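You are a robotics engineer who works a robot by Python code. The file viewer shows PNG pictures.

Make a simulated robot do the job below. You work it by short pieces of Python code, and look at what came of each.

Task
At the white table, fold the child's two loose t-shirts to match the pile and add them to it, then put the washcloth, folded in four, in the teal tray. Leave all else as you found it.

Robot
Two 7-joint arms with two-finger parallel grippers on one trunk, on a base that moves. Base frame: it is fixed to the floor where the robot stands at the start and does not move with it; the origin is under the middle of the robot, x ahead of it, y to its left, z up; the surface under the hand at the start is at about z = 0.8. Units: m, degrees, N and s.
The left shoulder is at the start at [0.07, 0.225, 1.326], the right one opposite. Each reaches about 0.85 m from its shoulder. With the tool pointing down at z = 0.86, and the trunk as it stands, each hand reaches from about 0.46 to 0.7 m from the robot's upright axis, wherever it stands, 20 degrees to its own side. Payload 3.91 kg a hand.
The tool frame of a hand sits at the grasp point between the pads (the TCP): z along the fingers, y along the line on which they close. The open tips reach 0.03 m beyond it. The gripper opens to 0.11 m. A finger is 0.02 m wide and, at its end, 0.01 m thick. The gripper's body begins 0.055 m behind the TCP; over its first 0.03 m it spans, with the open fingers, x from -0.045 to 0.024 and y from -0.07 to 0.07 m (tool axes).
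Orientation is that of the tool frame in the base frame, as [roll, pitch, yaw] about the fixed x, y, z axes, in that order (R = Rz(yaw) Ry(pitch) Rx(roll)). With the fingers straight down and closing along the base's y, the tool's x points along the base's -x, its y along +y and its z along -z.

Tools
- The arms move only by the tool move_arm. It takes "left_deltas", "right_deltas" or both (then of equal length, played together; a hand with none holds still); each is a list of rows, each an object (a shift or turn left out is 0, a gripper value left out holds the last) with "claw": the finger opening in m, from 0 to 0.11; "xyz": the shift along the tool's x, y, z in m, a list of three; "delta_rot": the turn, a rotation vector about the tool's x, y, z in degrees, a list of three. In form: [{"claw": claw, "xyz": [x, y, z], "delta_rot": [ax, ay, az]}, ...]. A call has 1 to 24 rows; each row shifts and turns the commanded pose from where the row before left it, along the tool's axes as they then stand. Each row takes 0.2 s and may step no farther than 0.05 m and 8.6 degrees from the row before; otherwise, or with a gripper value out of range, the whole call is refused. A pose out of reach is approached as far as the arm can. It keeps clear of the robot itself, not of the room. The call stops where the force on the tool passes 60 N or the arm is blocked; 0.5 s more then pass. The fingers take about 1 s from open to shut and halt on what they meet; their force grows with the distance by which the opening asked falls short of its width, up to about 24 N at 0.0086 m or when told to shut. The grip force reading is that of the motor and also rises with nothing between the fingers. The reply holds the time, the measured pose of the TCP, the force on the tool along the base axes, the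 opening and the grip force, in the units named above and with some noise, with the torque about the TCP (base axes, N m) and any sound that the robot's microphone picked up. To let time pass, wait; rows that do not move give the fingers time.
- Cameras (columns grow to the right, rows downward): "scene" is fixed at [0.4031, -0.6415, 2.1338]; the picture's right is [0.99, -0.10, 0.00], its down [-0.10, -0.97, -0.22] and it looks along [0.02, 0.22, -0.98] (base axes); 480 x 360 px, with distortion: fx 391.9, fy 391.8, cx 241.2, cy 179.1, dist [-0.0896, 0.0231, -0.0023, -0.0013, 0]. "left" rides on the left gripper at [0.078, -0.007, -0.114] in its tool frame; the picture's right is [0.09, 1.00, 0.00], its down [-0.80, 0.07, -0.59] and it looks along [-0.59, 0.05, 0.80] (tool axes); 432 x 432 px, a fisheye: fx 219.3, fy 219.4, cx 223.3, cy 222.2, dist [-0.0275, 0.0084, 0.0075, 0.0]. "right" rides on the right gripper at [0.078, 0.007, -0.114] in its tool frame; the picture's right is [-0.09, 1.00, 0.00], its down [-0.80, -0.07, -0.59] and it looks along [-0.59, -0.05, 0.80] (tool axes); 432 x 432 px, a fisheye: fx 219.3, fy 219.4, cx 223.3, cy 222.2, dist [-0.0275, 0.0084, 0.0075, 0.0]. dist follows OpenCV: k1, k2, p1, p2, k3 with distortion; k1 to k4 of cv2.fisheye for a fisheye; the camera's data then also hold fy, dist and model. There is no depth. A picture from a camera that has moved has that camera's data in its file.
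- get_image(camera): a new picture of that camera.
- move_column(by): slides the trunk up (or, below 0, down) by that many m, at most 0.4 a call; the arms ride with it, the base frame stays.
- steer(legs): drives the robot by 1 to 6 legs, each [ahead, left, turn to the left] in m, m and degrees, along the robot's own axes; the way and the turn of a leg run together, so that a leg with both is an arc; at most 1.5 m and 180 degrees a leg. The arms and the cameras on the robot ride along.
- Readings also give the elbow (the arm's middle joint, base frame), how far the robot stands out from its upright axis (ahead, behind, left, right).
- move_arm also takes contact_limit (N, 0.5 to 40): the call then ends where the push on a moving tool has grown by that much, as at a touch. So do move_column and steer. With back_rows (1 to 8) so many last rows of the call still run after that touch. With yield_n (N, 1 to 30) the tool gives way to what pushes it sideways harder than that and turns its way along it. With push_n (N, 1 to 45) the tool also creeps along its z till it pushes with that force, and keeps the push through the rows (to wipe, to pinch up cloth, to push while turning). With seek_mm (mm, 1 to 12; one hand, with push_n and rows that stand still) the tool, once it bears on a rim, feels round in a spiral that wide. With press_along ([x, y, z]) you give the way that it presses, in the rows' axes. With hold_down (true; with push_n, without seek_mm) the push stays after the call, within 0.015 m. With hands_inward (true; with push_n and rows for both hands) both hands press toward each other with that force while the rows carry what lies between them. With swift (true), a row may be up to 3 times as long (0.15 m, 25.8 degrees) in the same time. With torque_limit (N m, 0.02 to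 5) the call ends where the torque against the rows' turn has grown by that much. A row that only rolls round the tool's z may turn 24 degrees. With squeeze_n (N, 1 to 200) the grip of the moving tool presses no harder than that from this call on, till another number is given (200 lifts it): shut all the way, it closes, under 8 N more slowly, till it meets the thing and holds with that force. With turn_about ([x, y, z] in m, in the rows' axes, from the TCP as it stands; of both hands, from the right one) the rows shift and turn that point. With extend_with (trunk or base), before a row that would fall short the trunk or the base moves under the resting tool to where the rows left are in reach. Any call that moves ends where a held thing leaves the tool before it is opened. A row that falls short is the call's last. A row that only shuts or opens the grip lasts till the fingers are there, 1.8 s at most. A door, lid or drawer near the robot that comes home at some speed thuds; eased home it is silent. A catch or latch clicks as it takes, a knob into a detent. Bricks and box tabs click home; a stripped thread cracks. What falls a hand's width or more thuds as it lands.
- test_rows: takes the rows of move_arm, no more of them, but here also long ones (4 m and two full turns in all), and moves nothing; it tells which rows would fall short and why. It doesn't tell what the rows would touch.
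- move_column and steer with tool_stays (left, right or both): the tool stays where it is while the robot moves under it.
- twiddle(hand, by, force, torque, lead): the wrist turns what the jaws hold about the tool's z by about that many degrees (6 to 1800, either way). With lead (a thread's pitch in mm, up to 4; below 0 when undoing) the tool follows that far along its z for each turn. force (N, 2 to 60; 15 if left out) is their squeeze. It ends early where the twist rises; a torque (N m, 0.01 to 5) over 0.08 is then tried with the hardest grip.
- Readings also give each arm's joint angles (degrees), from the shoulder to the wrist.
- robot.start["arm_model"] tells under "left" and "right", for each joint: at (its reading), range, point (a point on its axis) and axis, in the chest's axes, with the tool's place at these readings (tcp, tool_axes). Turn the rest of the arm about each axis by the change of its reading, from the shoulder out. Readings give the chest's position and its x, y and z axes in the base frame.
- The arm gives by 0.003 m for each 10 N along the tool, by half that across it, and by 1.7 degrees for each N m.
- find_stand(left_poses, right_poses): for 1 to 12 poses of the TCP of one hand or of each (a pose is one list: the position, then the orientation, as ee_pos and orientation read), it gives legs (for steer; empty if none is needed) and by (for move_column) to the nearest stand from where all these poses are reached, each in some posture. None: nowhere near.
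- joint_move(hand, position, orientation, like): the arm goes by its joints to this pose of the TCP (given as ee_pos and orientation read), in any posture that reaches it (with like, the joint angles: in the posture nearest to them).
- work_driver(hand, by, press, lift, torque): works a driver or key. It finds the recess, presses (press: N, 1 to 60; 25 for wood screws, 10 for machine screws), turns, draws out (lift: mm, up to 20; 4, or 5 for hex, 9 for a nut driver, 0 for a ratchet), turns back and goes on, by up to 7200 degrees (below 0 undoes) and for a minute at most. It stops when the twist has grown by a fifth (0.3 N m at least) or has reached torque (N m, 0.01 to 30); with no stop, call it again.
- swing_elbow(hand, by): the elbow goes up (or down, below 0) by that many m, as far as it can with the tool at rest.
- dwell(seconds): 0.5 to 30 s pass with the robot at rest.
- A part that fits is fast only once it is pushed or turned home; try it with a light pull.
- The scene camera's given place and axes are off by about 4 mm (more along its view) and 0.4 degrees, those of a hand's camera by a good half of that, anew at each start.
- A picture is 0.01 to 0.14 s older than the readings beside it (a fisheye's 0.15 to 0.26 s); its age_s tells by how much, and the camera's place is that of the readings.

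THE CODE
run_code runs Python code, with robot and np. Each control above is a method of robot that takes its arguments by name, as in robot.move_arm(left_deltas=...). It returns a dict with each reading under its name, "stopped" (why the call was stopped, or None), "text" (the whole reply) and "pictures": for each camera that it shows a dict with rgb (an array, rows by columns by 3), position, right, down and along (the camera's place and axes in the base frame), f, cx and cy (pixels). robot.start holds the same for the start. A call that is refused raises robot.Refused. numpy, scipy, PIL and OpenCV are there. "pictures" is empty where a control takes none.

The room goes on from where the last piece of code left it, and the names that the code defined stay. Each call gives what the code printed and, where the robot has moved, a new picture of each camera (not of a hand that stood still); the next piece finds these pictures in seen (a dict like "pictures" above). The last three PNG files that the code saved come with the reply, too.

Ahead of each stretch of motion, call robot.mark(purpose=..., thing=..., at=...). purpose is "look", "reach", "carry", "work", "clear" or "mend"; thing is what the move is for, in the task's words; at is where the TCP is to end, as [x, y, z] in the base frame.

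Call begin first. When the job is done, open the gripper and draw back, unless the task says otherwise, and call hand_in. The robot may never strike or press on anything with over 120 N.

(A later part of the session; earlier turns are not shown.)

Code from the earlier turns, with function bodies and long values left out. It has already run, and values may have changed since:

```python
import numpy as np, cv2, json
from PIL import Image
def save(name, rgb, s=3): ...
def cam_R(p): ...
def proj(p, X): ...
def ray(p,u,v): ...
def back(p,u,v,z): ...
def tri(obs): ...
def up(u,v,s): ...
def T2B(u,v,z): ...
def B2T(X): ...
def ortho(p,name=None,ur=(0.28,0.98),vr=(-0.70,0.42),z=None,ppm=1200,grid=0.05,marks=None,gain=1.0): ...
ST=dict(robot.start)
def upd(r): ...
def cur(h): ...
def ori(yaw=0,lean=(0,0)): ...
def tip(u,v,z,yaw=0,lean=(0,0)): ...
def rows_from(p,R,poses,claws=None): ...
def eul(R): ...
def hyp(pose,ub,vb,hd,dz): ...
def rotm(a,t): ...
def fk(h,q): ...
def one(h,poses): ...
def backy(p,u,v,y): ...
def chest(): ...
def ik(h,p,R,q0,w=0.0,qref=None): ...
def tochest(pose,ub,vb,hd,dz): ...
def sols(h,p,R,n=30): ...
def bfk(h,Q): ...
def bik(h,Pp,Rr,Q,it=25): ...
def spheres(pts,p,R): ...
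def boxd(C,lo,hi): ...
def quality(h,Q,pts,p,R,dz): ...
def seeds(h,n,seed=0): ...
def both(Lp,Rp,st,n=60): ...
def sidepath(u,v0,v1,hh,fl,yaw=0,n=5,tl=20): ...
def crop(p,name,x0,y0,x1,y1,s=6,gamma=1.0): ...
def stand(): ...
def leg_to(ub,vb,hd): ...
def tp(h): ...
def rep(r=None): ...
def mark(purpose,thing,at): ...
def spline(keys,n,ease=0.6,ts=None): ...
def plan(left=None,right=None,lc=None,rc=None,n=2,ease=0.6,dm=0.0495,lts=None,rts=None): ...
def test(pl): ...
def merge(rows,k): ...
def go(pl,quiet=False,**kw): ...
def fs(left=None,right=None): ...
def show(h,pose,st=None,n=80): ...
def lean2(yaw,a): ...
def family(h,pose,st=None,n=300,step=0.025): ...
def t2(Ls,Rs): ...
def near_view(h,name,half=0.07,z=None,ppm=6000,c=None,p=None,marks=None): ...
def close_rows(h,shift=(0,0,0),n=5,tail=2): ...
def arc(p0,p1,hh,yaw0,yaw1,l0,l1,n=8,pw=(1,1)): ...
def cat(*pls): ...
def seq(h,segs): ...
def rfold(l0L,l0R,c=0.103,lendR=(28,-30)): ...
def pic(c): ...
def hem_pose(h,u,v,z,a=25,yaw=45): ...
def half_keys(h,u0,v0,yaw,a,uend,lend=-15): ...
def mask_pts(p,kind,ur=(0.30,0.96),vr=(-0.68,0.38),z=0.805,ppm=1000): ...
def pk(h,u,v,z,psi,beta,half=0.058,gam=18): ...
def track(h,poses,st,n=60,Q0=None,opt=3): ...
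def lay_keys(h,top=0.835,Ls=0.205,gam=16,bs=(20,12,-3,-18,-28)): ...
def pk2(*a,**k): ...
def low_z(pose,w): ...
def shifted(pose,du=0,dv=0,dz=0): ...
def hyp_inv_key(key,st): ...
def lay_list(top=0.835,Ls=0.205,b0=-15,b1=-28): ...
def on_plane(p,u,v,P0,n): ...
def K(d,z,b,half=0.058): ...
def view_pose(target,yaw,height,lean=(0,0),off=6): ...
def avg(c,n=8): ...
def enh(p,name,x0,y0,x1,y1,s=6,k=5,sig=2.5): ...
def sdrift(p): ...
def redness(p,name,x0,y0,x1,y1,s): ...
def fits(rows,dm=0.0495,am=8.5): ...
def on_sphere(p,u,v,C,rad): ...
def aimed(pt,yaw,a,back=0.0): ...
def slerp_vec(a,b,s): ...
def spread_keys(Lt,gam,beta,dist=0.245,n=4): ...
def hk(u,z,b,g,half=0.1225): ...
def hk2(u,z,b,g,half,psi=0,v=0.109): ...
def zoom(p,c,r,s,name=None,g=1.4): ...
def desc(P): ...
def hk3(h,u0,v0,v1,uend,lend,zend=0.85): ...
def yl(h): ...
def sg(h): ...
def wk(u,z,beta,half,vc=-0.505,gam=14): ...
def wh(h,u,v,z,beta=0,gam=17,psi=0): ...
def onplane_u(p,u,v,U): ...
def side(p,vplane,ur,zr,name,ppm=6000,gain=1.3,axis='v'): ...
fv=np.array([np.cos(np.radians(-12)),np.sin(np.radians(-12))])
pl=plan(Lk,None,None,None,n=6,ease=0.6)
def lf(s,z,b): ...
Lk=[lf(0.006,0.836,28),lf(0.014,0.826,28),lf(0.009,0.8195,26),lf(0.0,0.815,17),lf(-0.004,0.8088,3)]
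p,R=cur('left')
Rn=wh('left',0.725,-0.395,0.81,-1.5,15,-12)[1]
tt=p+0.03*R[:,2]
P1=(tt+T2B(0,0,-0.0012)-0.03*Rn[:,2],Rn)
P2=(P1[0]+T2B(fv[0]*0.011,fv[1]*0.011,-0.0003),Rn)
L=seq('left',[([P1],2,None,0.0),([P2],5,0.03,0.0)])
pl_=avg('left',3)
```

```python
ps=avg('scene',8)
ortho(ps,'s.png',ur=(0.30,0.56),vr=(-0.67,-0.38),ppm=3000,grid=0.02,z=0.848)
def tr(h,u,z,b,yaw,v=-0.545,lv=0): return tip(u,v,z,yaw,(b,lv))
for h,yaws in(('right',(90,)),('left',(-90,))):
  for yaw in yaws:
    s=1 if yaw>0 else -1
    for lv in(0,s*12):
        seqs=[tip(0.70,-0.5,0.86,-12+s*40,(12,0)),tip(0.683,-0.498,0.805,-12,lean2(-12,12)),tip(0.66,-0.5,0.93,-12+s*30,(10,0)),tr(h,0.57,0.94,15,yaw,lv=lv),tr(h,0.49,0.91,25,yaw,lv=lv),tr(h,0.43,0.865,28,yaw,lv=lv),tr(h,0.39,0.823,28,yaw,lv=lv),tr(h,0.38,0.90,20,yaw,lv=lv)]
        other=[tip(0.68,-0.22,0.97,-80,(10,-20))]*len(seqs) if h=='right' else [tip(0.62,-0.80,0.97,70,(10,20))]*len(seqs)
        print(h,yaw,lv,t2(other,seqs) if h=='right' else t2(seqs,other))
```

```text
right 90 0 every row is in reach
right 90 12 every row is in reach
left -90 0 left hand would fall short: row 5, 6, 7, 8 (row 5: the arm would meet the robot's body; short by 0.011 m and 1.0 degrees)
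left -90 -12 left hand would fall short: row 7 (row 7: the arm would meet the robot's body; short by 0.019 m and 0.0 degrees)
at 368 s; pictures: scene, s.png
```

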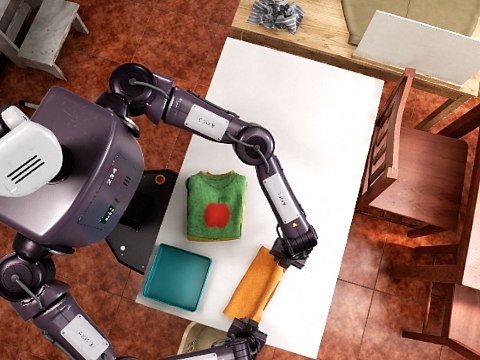

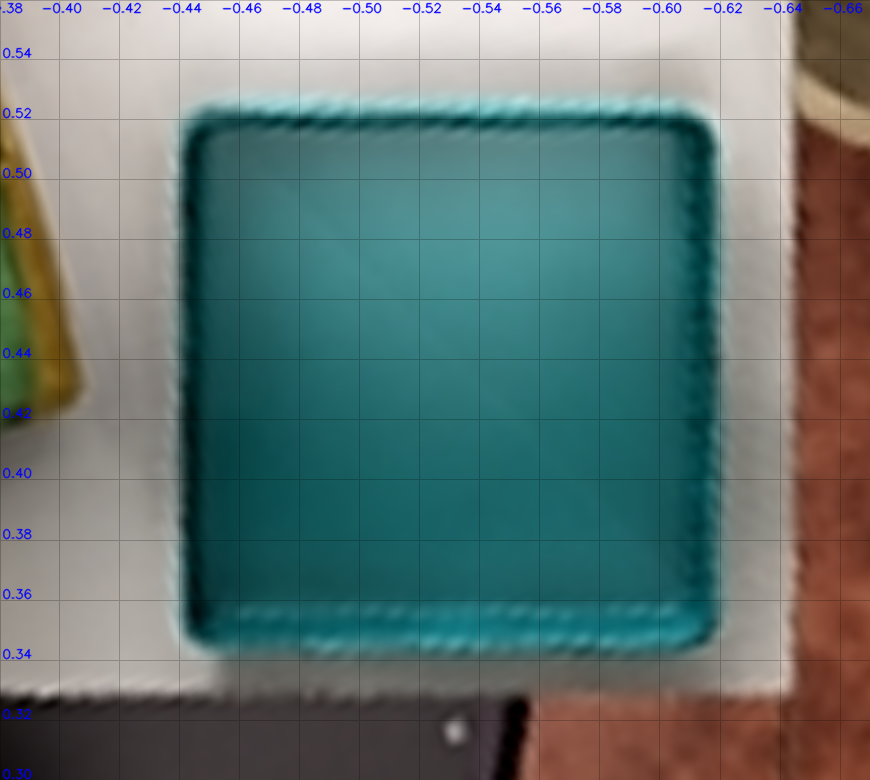

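```python
Lk=[wh('left',0.736,-0.394,0.845,2,16,-12),tip(0.70,-0.33,0.935,-98,(5,-25)),tip(0.61,-0.23,0.975,-92,(5,-35))]
Rk=[wh('right',0.69,-0.612,0.845,3,15,-12),tip(0.688,-0.575,0.872,45,(8,8)),tip(0.682,-0.52,0.868,5,(11,0)),tip(0.677,-0.497,0.845,-12,lean2(-12,12))]
L=seq('left',[(Lk[:1],2,0.03,0.0),(Lk[1:],14,0.06,0.5)])
R=seq('right',[(Rk[:1],2,0.027,0.0),(Rk[1:],14,0.056,0.3)])
rows={'left_deltas':L,'right_deltas':R}
t=test(rows); ok=[fits(v,0.0495) for v in rows.values()]; print(t,ok)
if 'every' in t[1] and all(ok):
    mark('reach','washcloth',Rk[-1][0])
    r=go(rows)
    pl_=avg('left',3); pr_=avg('right',3)
    ortho(pr_,'b.png',ur=(0.56,0.80),vr=(-0.68,-0.32),ppm=2800,grid=0.02,z=0.807)
    ortho(pl_,'a.png',ur=(0.56,0.80),vr=(-0.68,-0.32),ppm=2800,grid=0.02,z=0.807)
    ortho(avg('scene',5),'s.png',ur=(0.56,0.80),vr=(-0.68,-0.32),ppm=2800,grid=0.02,z=0.807)
```

```text
(16, 'every row is in reach') [True, True]
NOTE ["left joints allow a turn about the tool's z of: [210.0, -120.0]", "right joints allow a turn about the tool's z of: [180.0, -350.0]"]
left tip [ 0.6092 -0.2287  0.973 ] w 0.0597 gf 0.2 F [0.2, 0.8, 0.8] q [80.1, 81.1, -102.2, 119.8, -42.2, 8.2, 44.7]
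right tip [ 0.6767 -0.497   0.8434] w 0.0559 gf 0.0 F [0.6, 0.6, -1.2] q [69.0, 16.8, -96.0, 73.5, -64.5, -25.9, 143.4]
stand [ 1.60e-01 -3.52e-01 -1.09e+01  1.00e-03] t 372.4
at 372 s; pictures: scene, right, left, b.png, a.png, s.png
```

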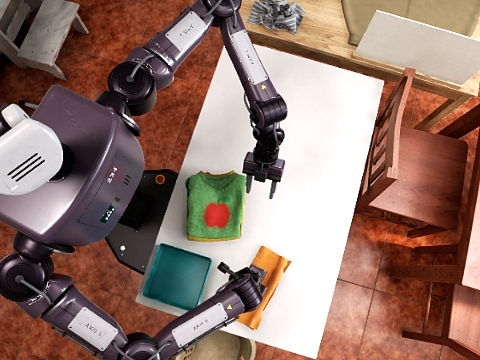

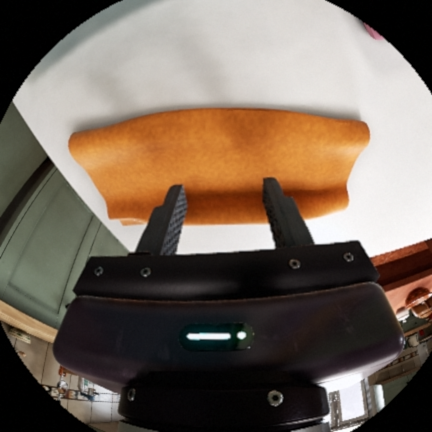

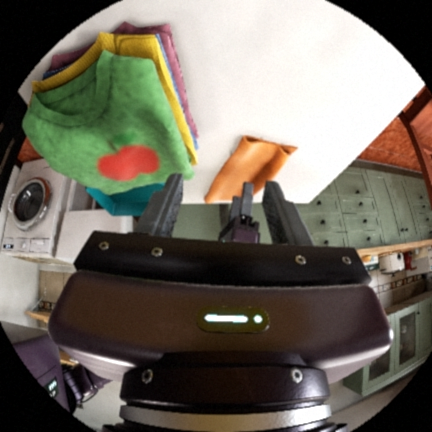

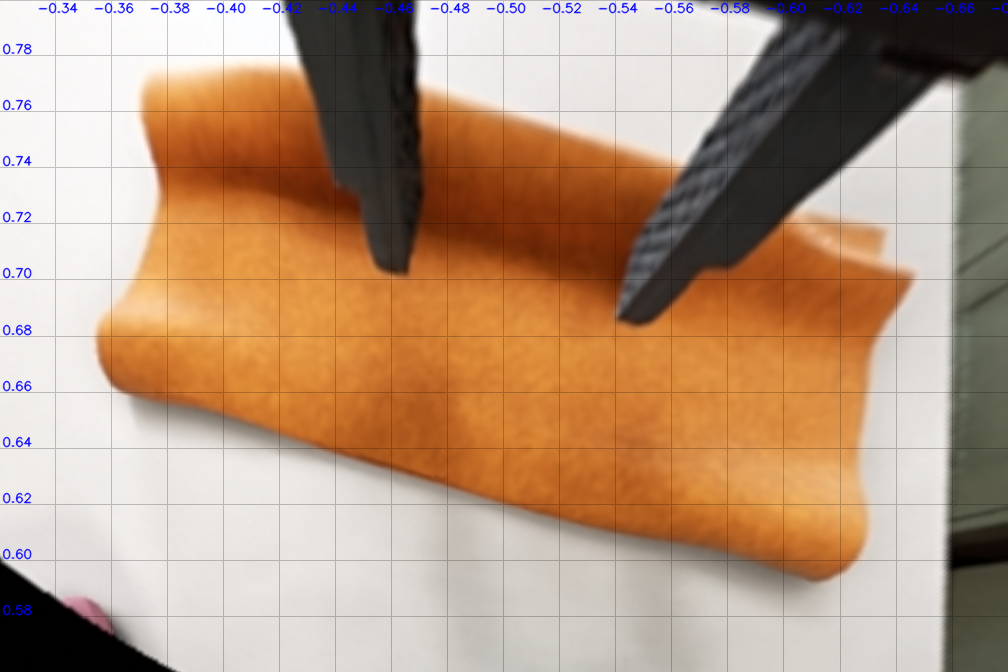

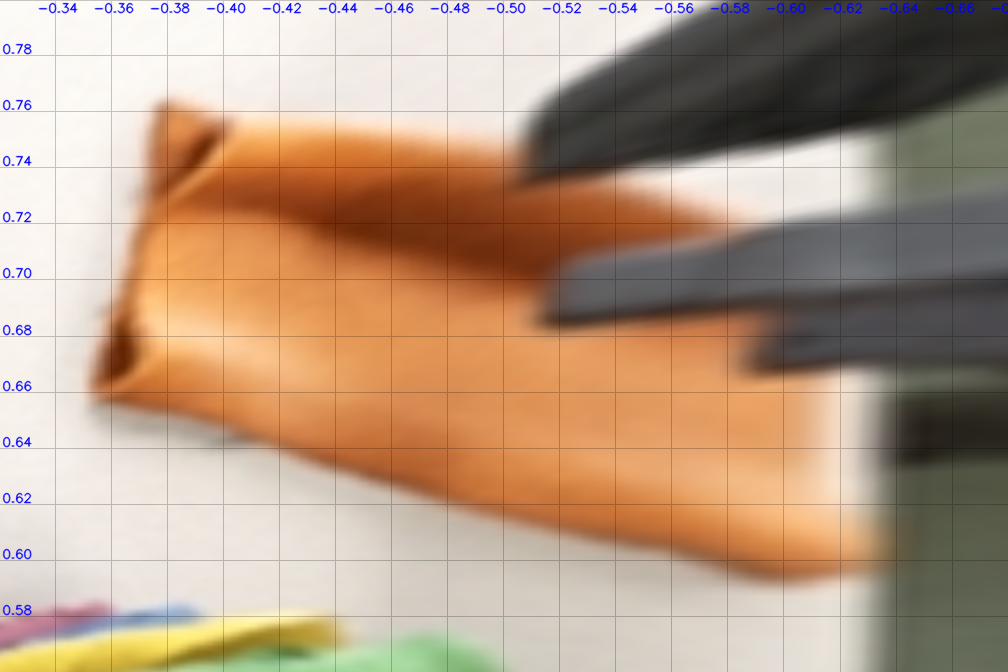

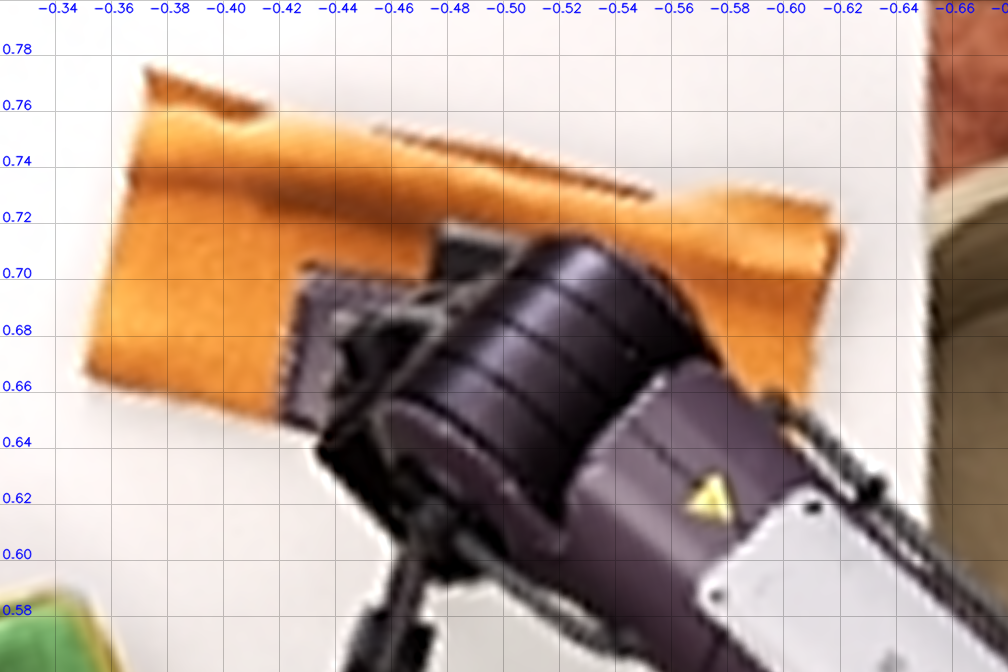

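```python
G=tip(0.685,-0.4995,0.8052,-12.5,lean2(-12.5,10))
mark('reach','washcloth',G[0])
r=go(plan(None,[G],None,0.056,n=4,ease=0.8),quiet=True); print(ST['right_wrist_force'],tp('right'))
fr=ST['right_wrist_force'][2]
if 4<fr<12:
    mark('work','washcloth',G[0])
    r=go({'right_deltas':close_rows('right',(0,0,0),8,0)})
pl_=avg('left',3); pr_=avg('right',3)
Image.fromarray(np.hstack([np.array(zoom(pl_,(245,185),60,7,g=1.1).rotate(180)),np.array(zoom(pr_,(222,170),140,3,g=1.2).rotate(180))])).save('h.png')
```

```text
NOTE ["right joints allow a turn about the tool's z of: [160.0, -340.0]"]
[-0.4, 0.6, 5.6] [ 0.68501286 -0.49914382  0.80755577]
NOTE ["right joints allow a turn about the tool's z of: [160.0, -340.0]"]
left tip [ 0.6089 -0.2284  0.9731] w 0.0597 gf 0.0 F [0.6, 0.3, 0.2] q [80.1, 81.0, -102.2, 119.7, -42.2, 8.2, 44.7]
right tip [ 0.6856 -0.4991  0.8084] w 0.0087 gf 23.9 F [0.8, -0.3, 6.0] q [66.2, 12.5, -96.7, 62.5, -61.5, -22.7, 137.7]
stand [ 1.60e-01 -3.52e-01 -1.09e+01  1.00e-03] t 376.6
at 377 s; pictures: scene, right, h.png
```

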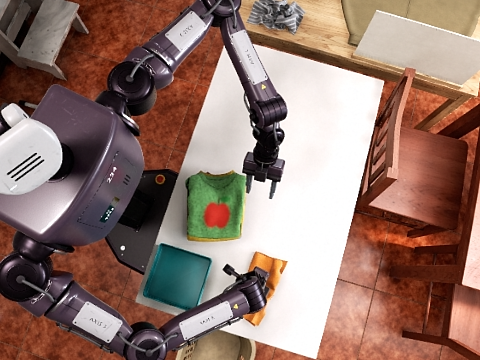

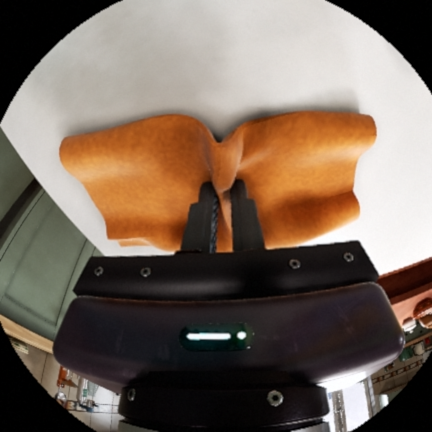

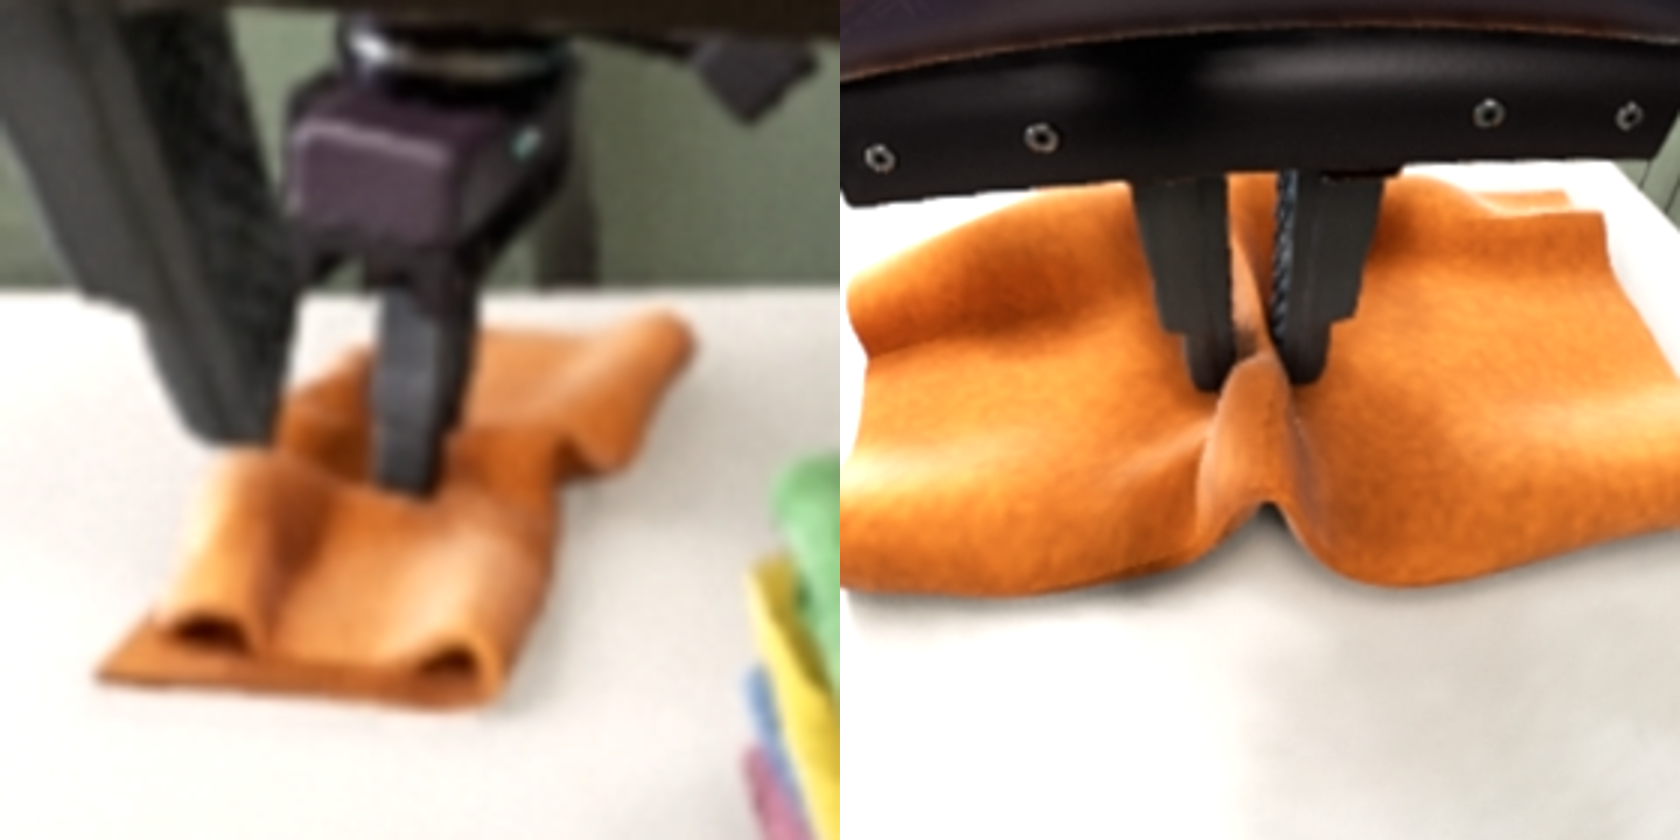

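```python
Rk=[tip(0.684,-0.501,0.87,-12.5,lean2(-12.5,6)),tip(0.675,-0.51,0.935,0,(2,0)),tip(0.655,-0.525,0.955,30,(3,0))]
pl=plan(None,Rk,None,0.0,n=10,ease=0.6); t=test(pl); print(t)
if 'every' in t[1]:
    mark('work','washcloth',Rk[-1][0])
    r=go(pl)
    pl_=avg('left',3); pr_=avg('right',3)
    Image.fromarray(np.hstack([np.array(zoom(pl_,(225,205),60,7,g=1.1).rotate(180)),np.array(zoom(pr_,(222,150),105,4,g=1.2).rotate(180))])).save('h.png')
```

```text
(10, 'every row is in reach')
NOTE ["right joints allow a turn about the tool's z of: [60.0, -300.0]"]
left tip [ 0.6089 -0.2281  0.973 ] w 0.0597 gf 0.1 F [0.0, 0.5, 0.6] q [80.0, 81.6, -102.2, 119.9, -41.9, 8.7, 44.4]
right tip [ 0.6539 -0.5245  0.9527] w 0.008 gf 23.1 F [1.6, 0.9, -0.2] q [93.4, 21.0, -109.6, 86.3, -70.1, 1.3, 114.7]
stand [  0.16   -0.352 -10.9    -0.   ] t 379.0
at 381 s; pictures: scene, right, h.png
```

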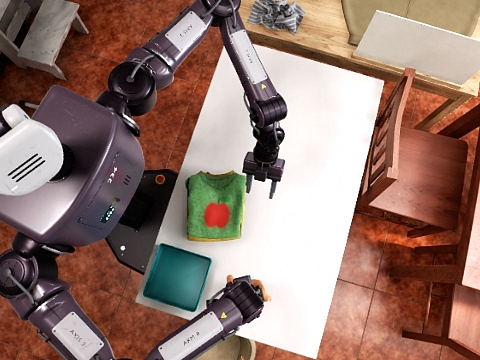

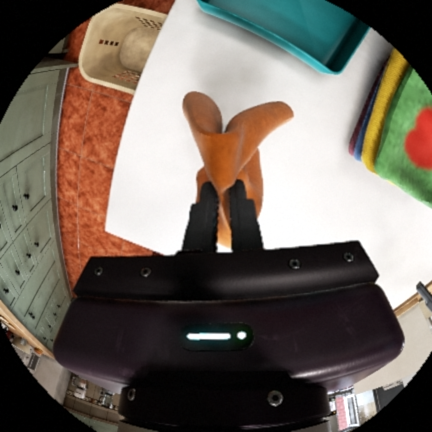

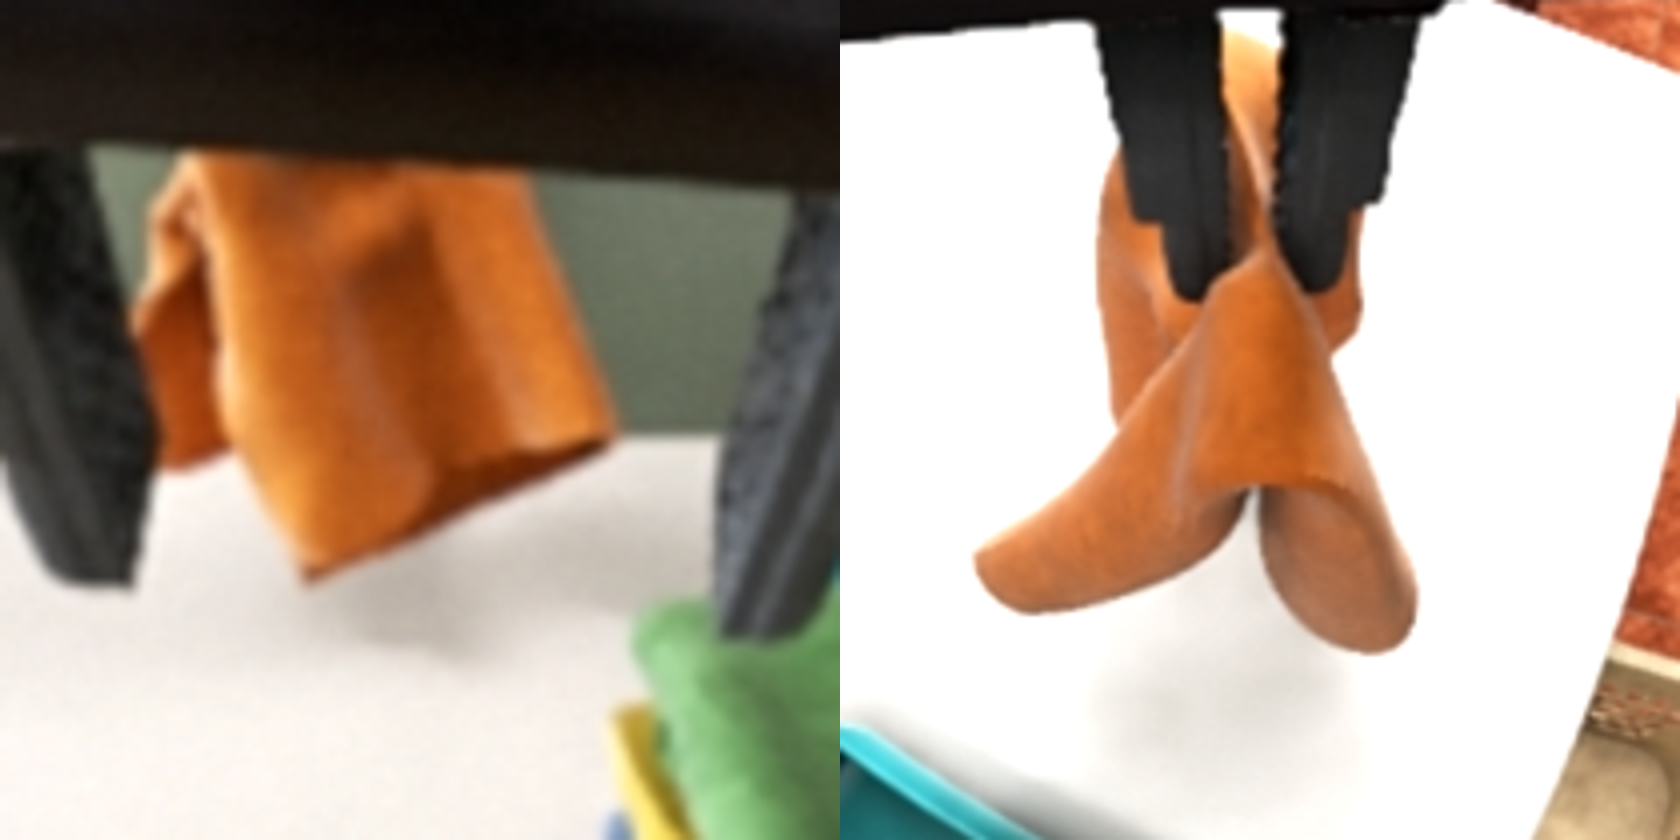

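```python
Rk=[tip(0.62,-0.537,0.94,62,(10,2)),tip(0.57,-0.541,0.924,88,(22,3)),tip(0.505,-0.541,0.903,92,(29,3)),tip(0.455,-0.541,0.874,92,(30,3))]
pl=plan(None,Rk,None,0.0,n=14,ease=0.5); t=test(pl); print(t)
if 'every' in t[1]:
    mark('carry','washcloth',tip(0.39,-0.541,0.823,92,(28,3))[0])
    r=go(pl)
    pl_=avg('left',3); pr_=avg('right',3)
    Image.fromarray(np.hstack([np.array(zoom(pl_,(165,205),60,7,g=1.1).rotate(180)),np.array(zoom(pr_,(200,150),140,3,g=1.2).rotate(180))])).save('h.png')
    ortho(pr_,'b.png',ur=(0.30,0.60),vr=(-0.67,-0.40),ppm=3000,grid=0.02,z=0.848)
    ortho(avg('scene',5),'s.png',ur=(0.30,0.60),vr=(-0.67,-0.40),ppm=3000,grid=0.02,z=0.848)
```

```text
(14, 'every row is in reach')
NOTE ["right joints allow a turn about the tool's z of: [280.0, -210.0]"]
left tip [ 0.6088 -0.2285  0.9728] w 0.0597 gf 0.1 F [0.3, 0.5, 0.5] q [80.7, 81.2, -103.3, 119.5, -41.5, 8.8, 44.3]
right tip [ 0.455  -0.541   0.8744] w 0.0076 gf 22.0 F [0.0, 1.9, 0.0] q [73.9, 55.1, -133.7, 132.7, -5.6, -59.2, 18.4]
stand [ 1.60e-01 -3.52e-01 -1.09e+01  1.00e-03] t 384.4
at 385 s; pictures: scene, right, h.png, b.png, s.png
```

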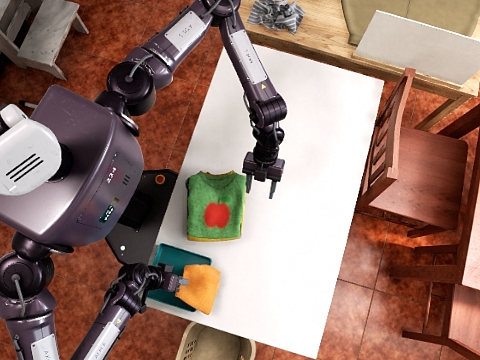

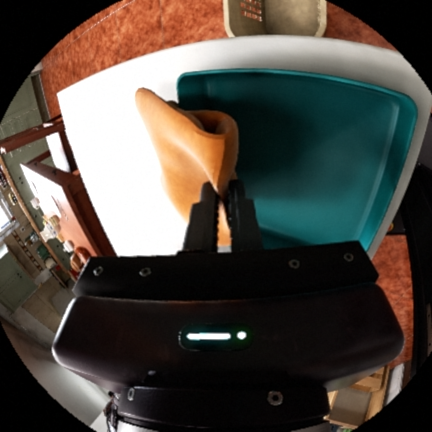

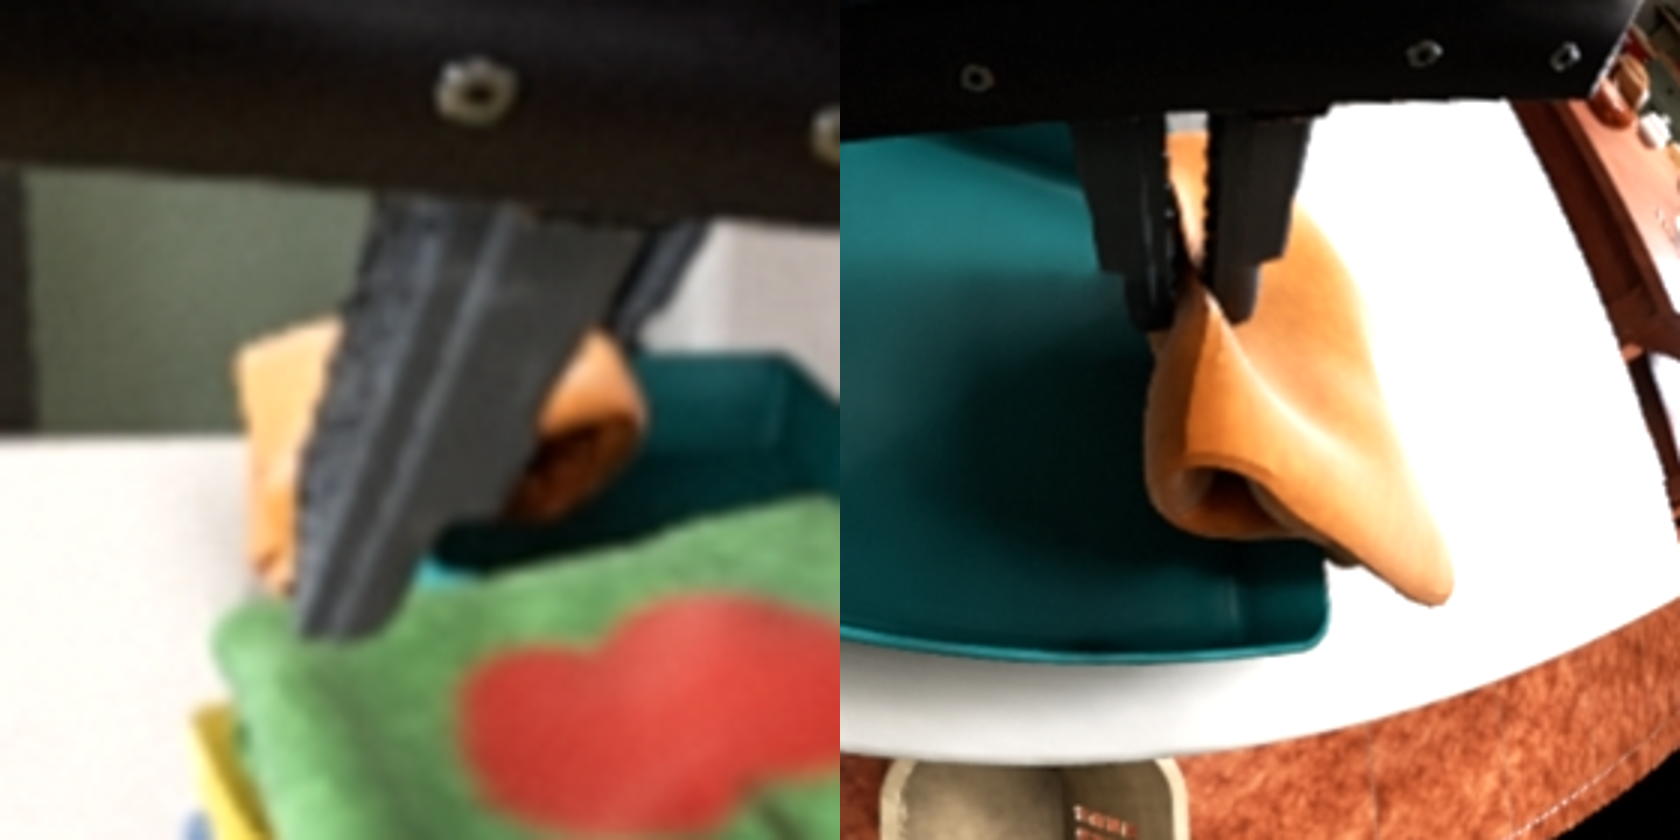

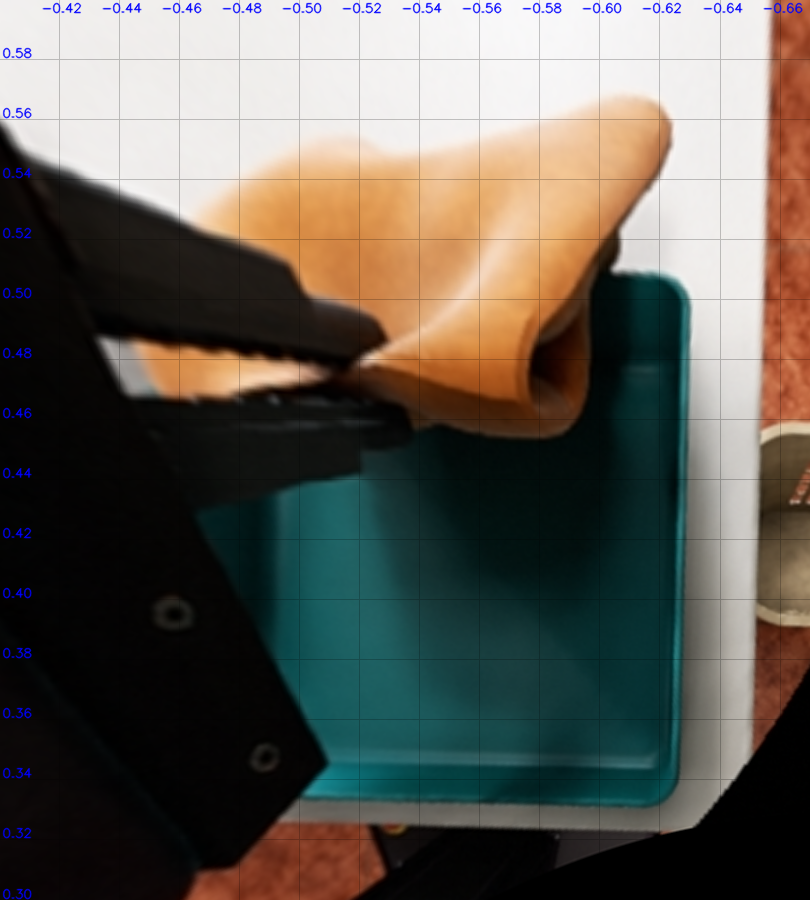

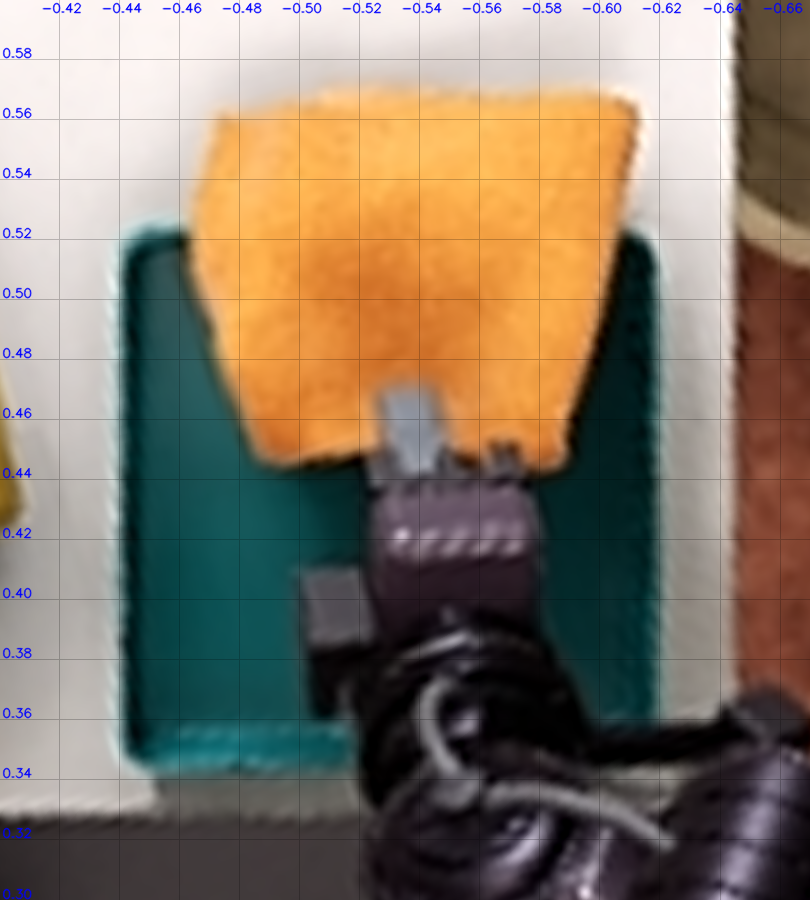

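```python
Rk=[tip(0.415,-0.535,0.858,91,(29,3)),tip(0.386,-0.532,0.84,90,(26,3)),tip(0.379,-0.532,0.824,90,(24,3))]
pl=plan(None,Rk,None,0.0,n=8,ease=0.7); t=test(pl); print(t)
if 'every' in t[1]:
    mark('carry','washcloth',Rk[-1][0])
    r=go(pl)
    pl_=avg('left',3); pr_=avg('right',3)
    zoom(pr_,(190,160),130,4,g=1.3).rotate(180).save('h.png')
    ortho(avg('scene',5),'s.png',ur=(0.30,0.60),vr=(-0.67,-0.40),ppm=3000,grid=0.02,z=0.835)
```

```text
(8, 'every row is in reach')
NOTE ["right joints allow a turn about the tool's z of: [280.0, -190.0]"]
left tip [ 0.6087 -0.2285  0.973 ] w 0.0597 gf 0.1 F [0.8, -0.2, 0.5] q [80.7, 81.2, -103.3, 119.4, -41.5, 8.9, 44.4]
right tip [ 0.3798 -0.5328  0.8239] w 0.0076 gf 21.7 F [0.3, 1.1, 0.4] q [52.2, 57.2, -131.2, 129.5, 19.6, -59.7, -6.5]
stand [ 1.60e-01 -3.52e-01 -1.09e+01  1.00e-03] t 386.7
at 387 s; pictures: scene, right, h.png, s.png
```

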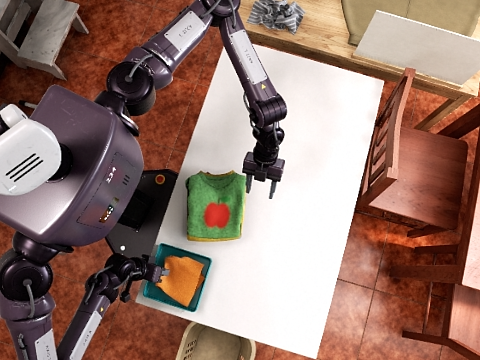

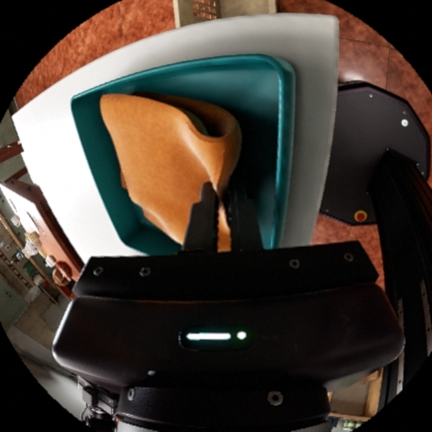

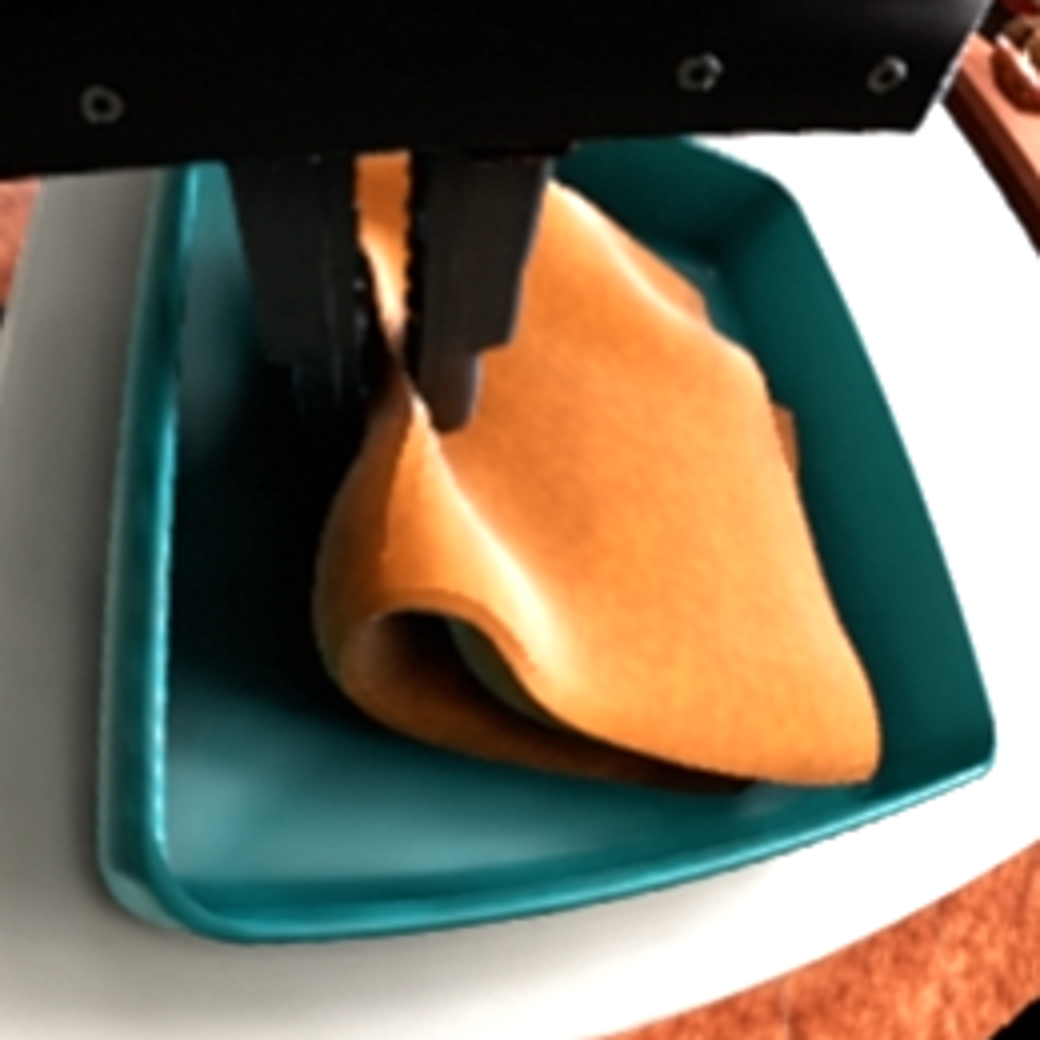

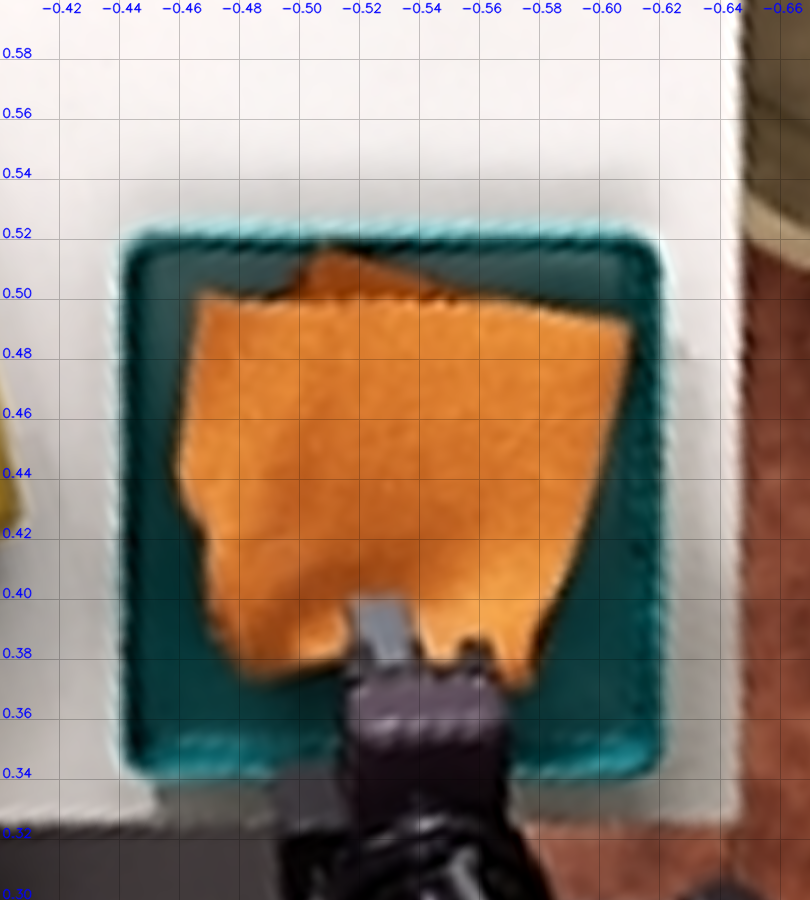

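```python
A=tip(0.388,-0.5325,0.829,90,(24,3)); B=tip(0.383,-0.533,0.855,90,(22,3)); C=tip(0.385,-0.545,0.925,90,(18,6))
R=seq('right',[([A],4,0.036,0.2),([B,C],6,0.04,0.4)])
for j,c in enumerate((0.018,0.028,0.036,0.036)): R[j]['claw']=c
t=test({'right_deltas':R}); print(t,fits(R,0.0495))
if 'every' in t[1]:
    mark('clear','washcloth',C[0])
    r=go({'right_deltas':R[:4]},quiet=True)
    p1=pic('right')
    r=go({'right_deltas':R[4:]})
    pl_=avg('left',3); pr_=avg('right',3)
    Image.fromarray(np.hstack([np.array(zoom(p1,(190,160),120,3,g=1.3).rotate(180)),np.array(zoom(pr_,(190,130),90,4,g=1.3).rotate(180))])).save('h.png')
    ortho(avg('scene',8),'s.png',ur=(0.30,0.60),vr=(-0.67,-0.40),ppm=3000,grid=0.02,z=0.83)
    ortho(pr_,'b.png',ur=(0.30,0.60),vr=(-0.67,-0.40),ppm=3000,grid=0.02,z=0.825,gain=1.3)
```

```text
(10, 'every row is in reach') True
NOTE ["right joints allow a turn about the tool's z of: [280.0, -200.0]"]
NOTE ["right joints allow a turn about the tool's z of: [150.0, -200.0]"]
left tip [ 0.6086 -0.2281  0.9732] w 0.0597 gf 0.1 F [1.2, 0.5, 0.9] q [80.8, 81.1, -103.3, 119.3, -41.6, 8.9, 44.4]
right tip [ 0.3843 -0.544   0.9242] w 0.0407 gf 0.0 F [1.4, 1.3, -1.4] q [-19.8, 43.8, -15.8, 144.2, -82.7, -61.1, 26.9]
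stand [  0.16   -0.352 -10.9     0.   ] t 391.6
at 392 s; pictures: scene, right, h.png, s.png, b.png
```

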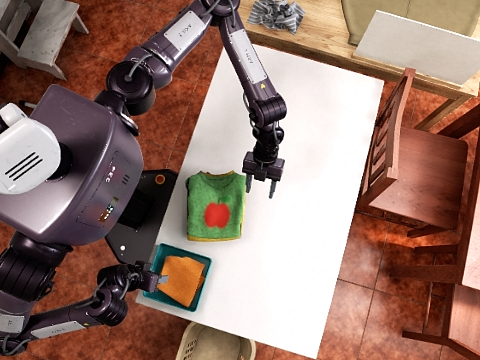

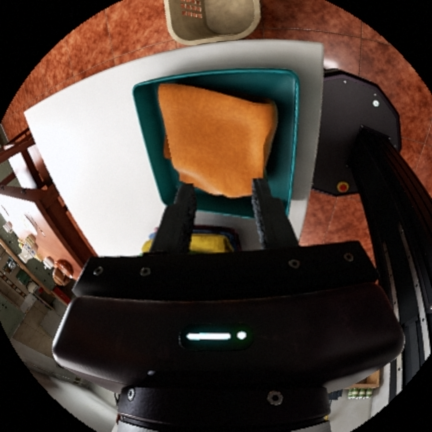

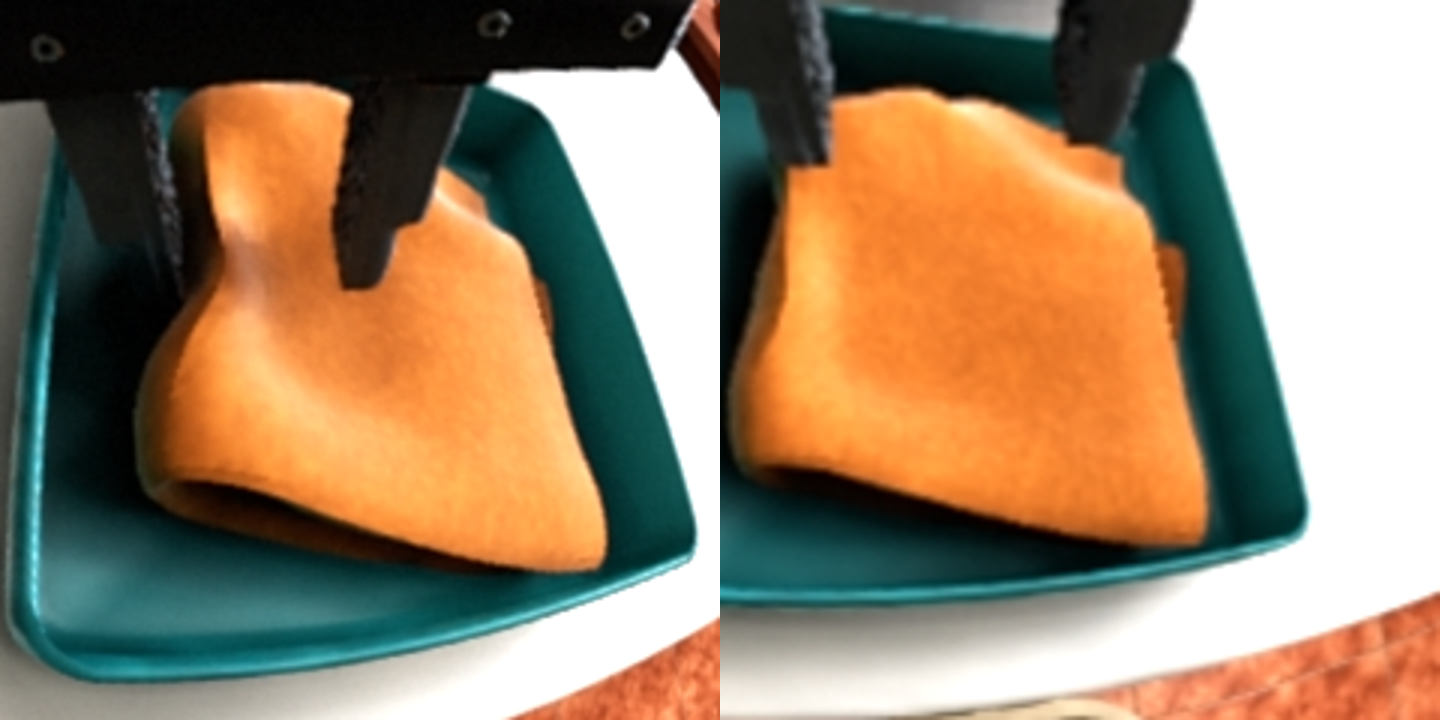

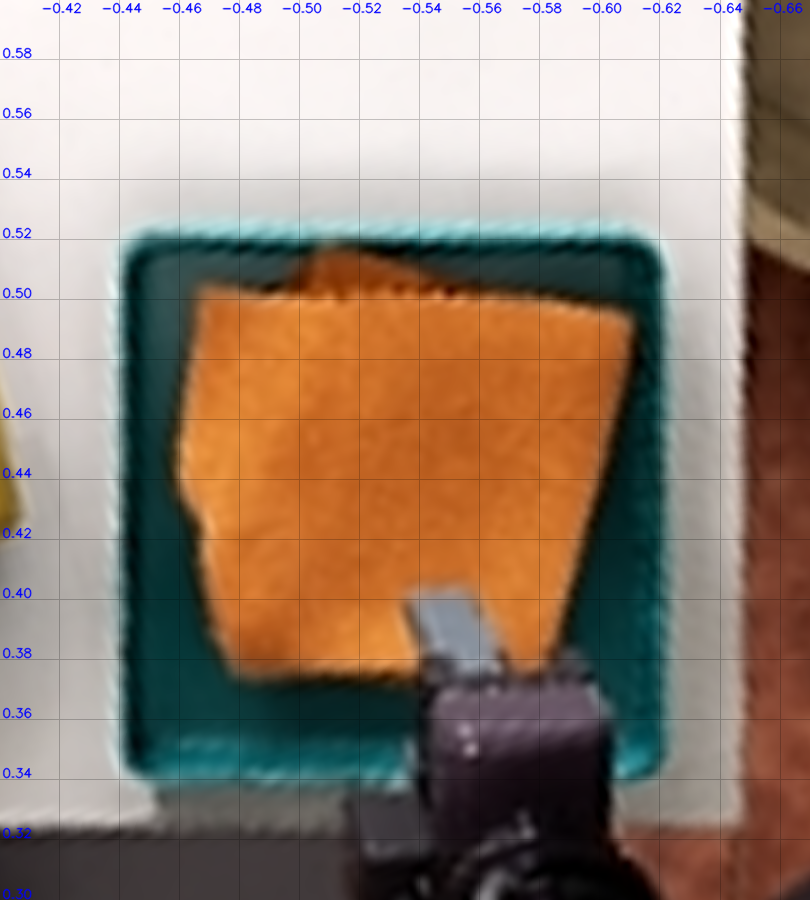

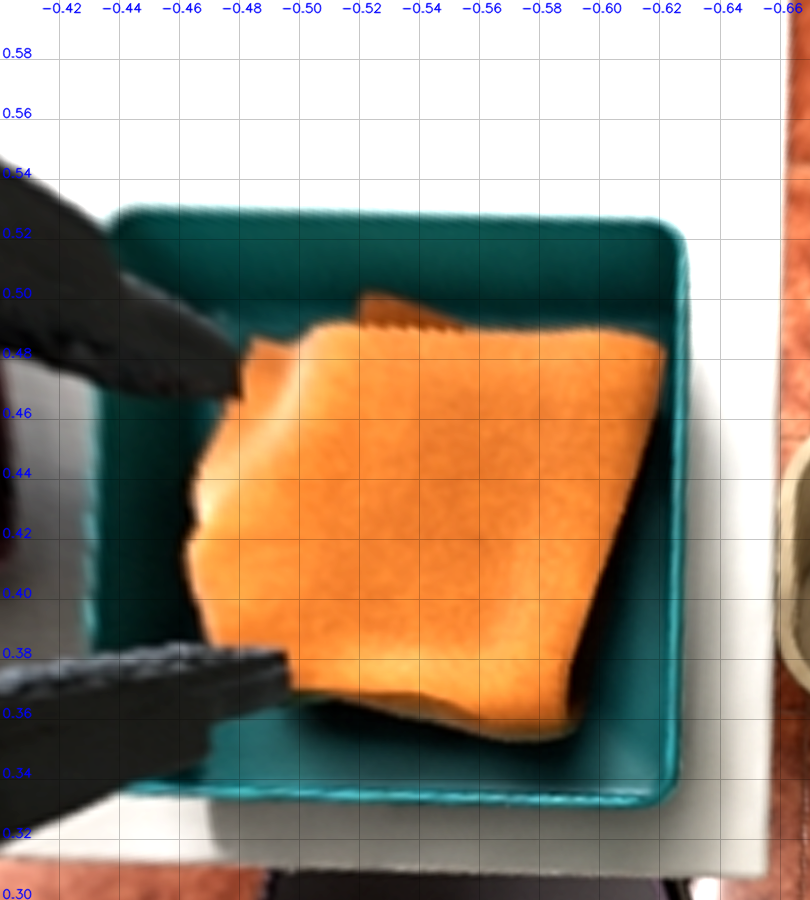

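```python
ps=avg('scene',16); pr_=avg('right',6); pl_=avg('left',6)
def tri2(uv_s,zs,uv_r,zr):
    a=proj(ps,T2B(*uv_s,zs)); b=proj(pr_,T2B(*uv_r,zr)); X,e=tri([(ps,*a),(pr_,*b)]); return B2T(X).round(3),np.round(e,4)
print('rim',tri2((0.523,-0.617),0.83,(0.523,-0.625),0.825))
print('top fold-side corner',tri2((0.494,-0.611),0.83,(0.484,-0.622),0.825))
print('top loose corner',tri2((0.504,-0.467),0.83,(0.487,-0.485),0.825))
print('lower corner',tri2((0.517,-0.507),0.83,(0.502,-0.521),0.825))
zoom(pr_,(215,140),75,7,'a.png',g=1.35)
ortho(ps,'s.png',ur=(0.30,0.66),vr=(-0.67,-0.10),ppm=2000,grid=0.02,z=0.86)
zoom(pl_,(120,130),110,5,g=1.2).rotate(180).save('b.png')
```

```text
rim (array([ 0.523, -0.621,  0.823]), array([0.0035, 0.0035]))
top fold-side corner (array([ 0.493, -0.617,  0.81 ]), array([0.0037, 0.0037]))
top loose corner (array([ 0.502, -0.469,  0.802]), array([0.001, 0.001]))
lower corner (array([ 0.516, -0.51 ,  0.805]), array([0.0015, 0.0015]))
at 392 s; pictures: a.png, s.png, b.png
```

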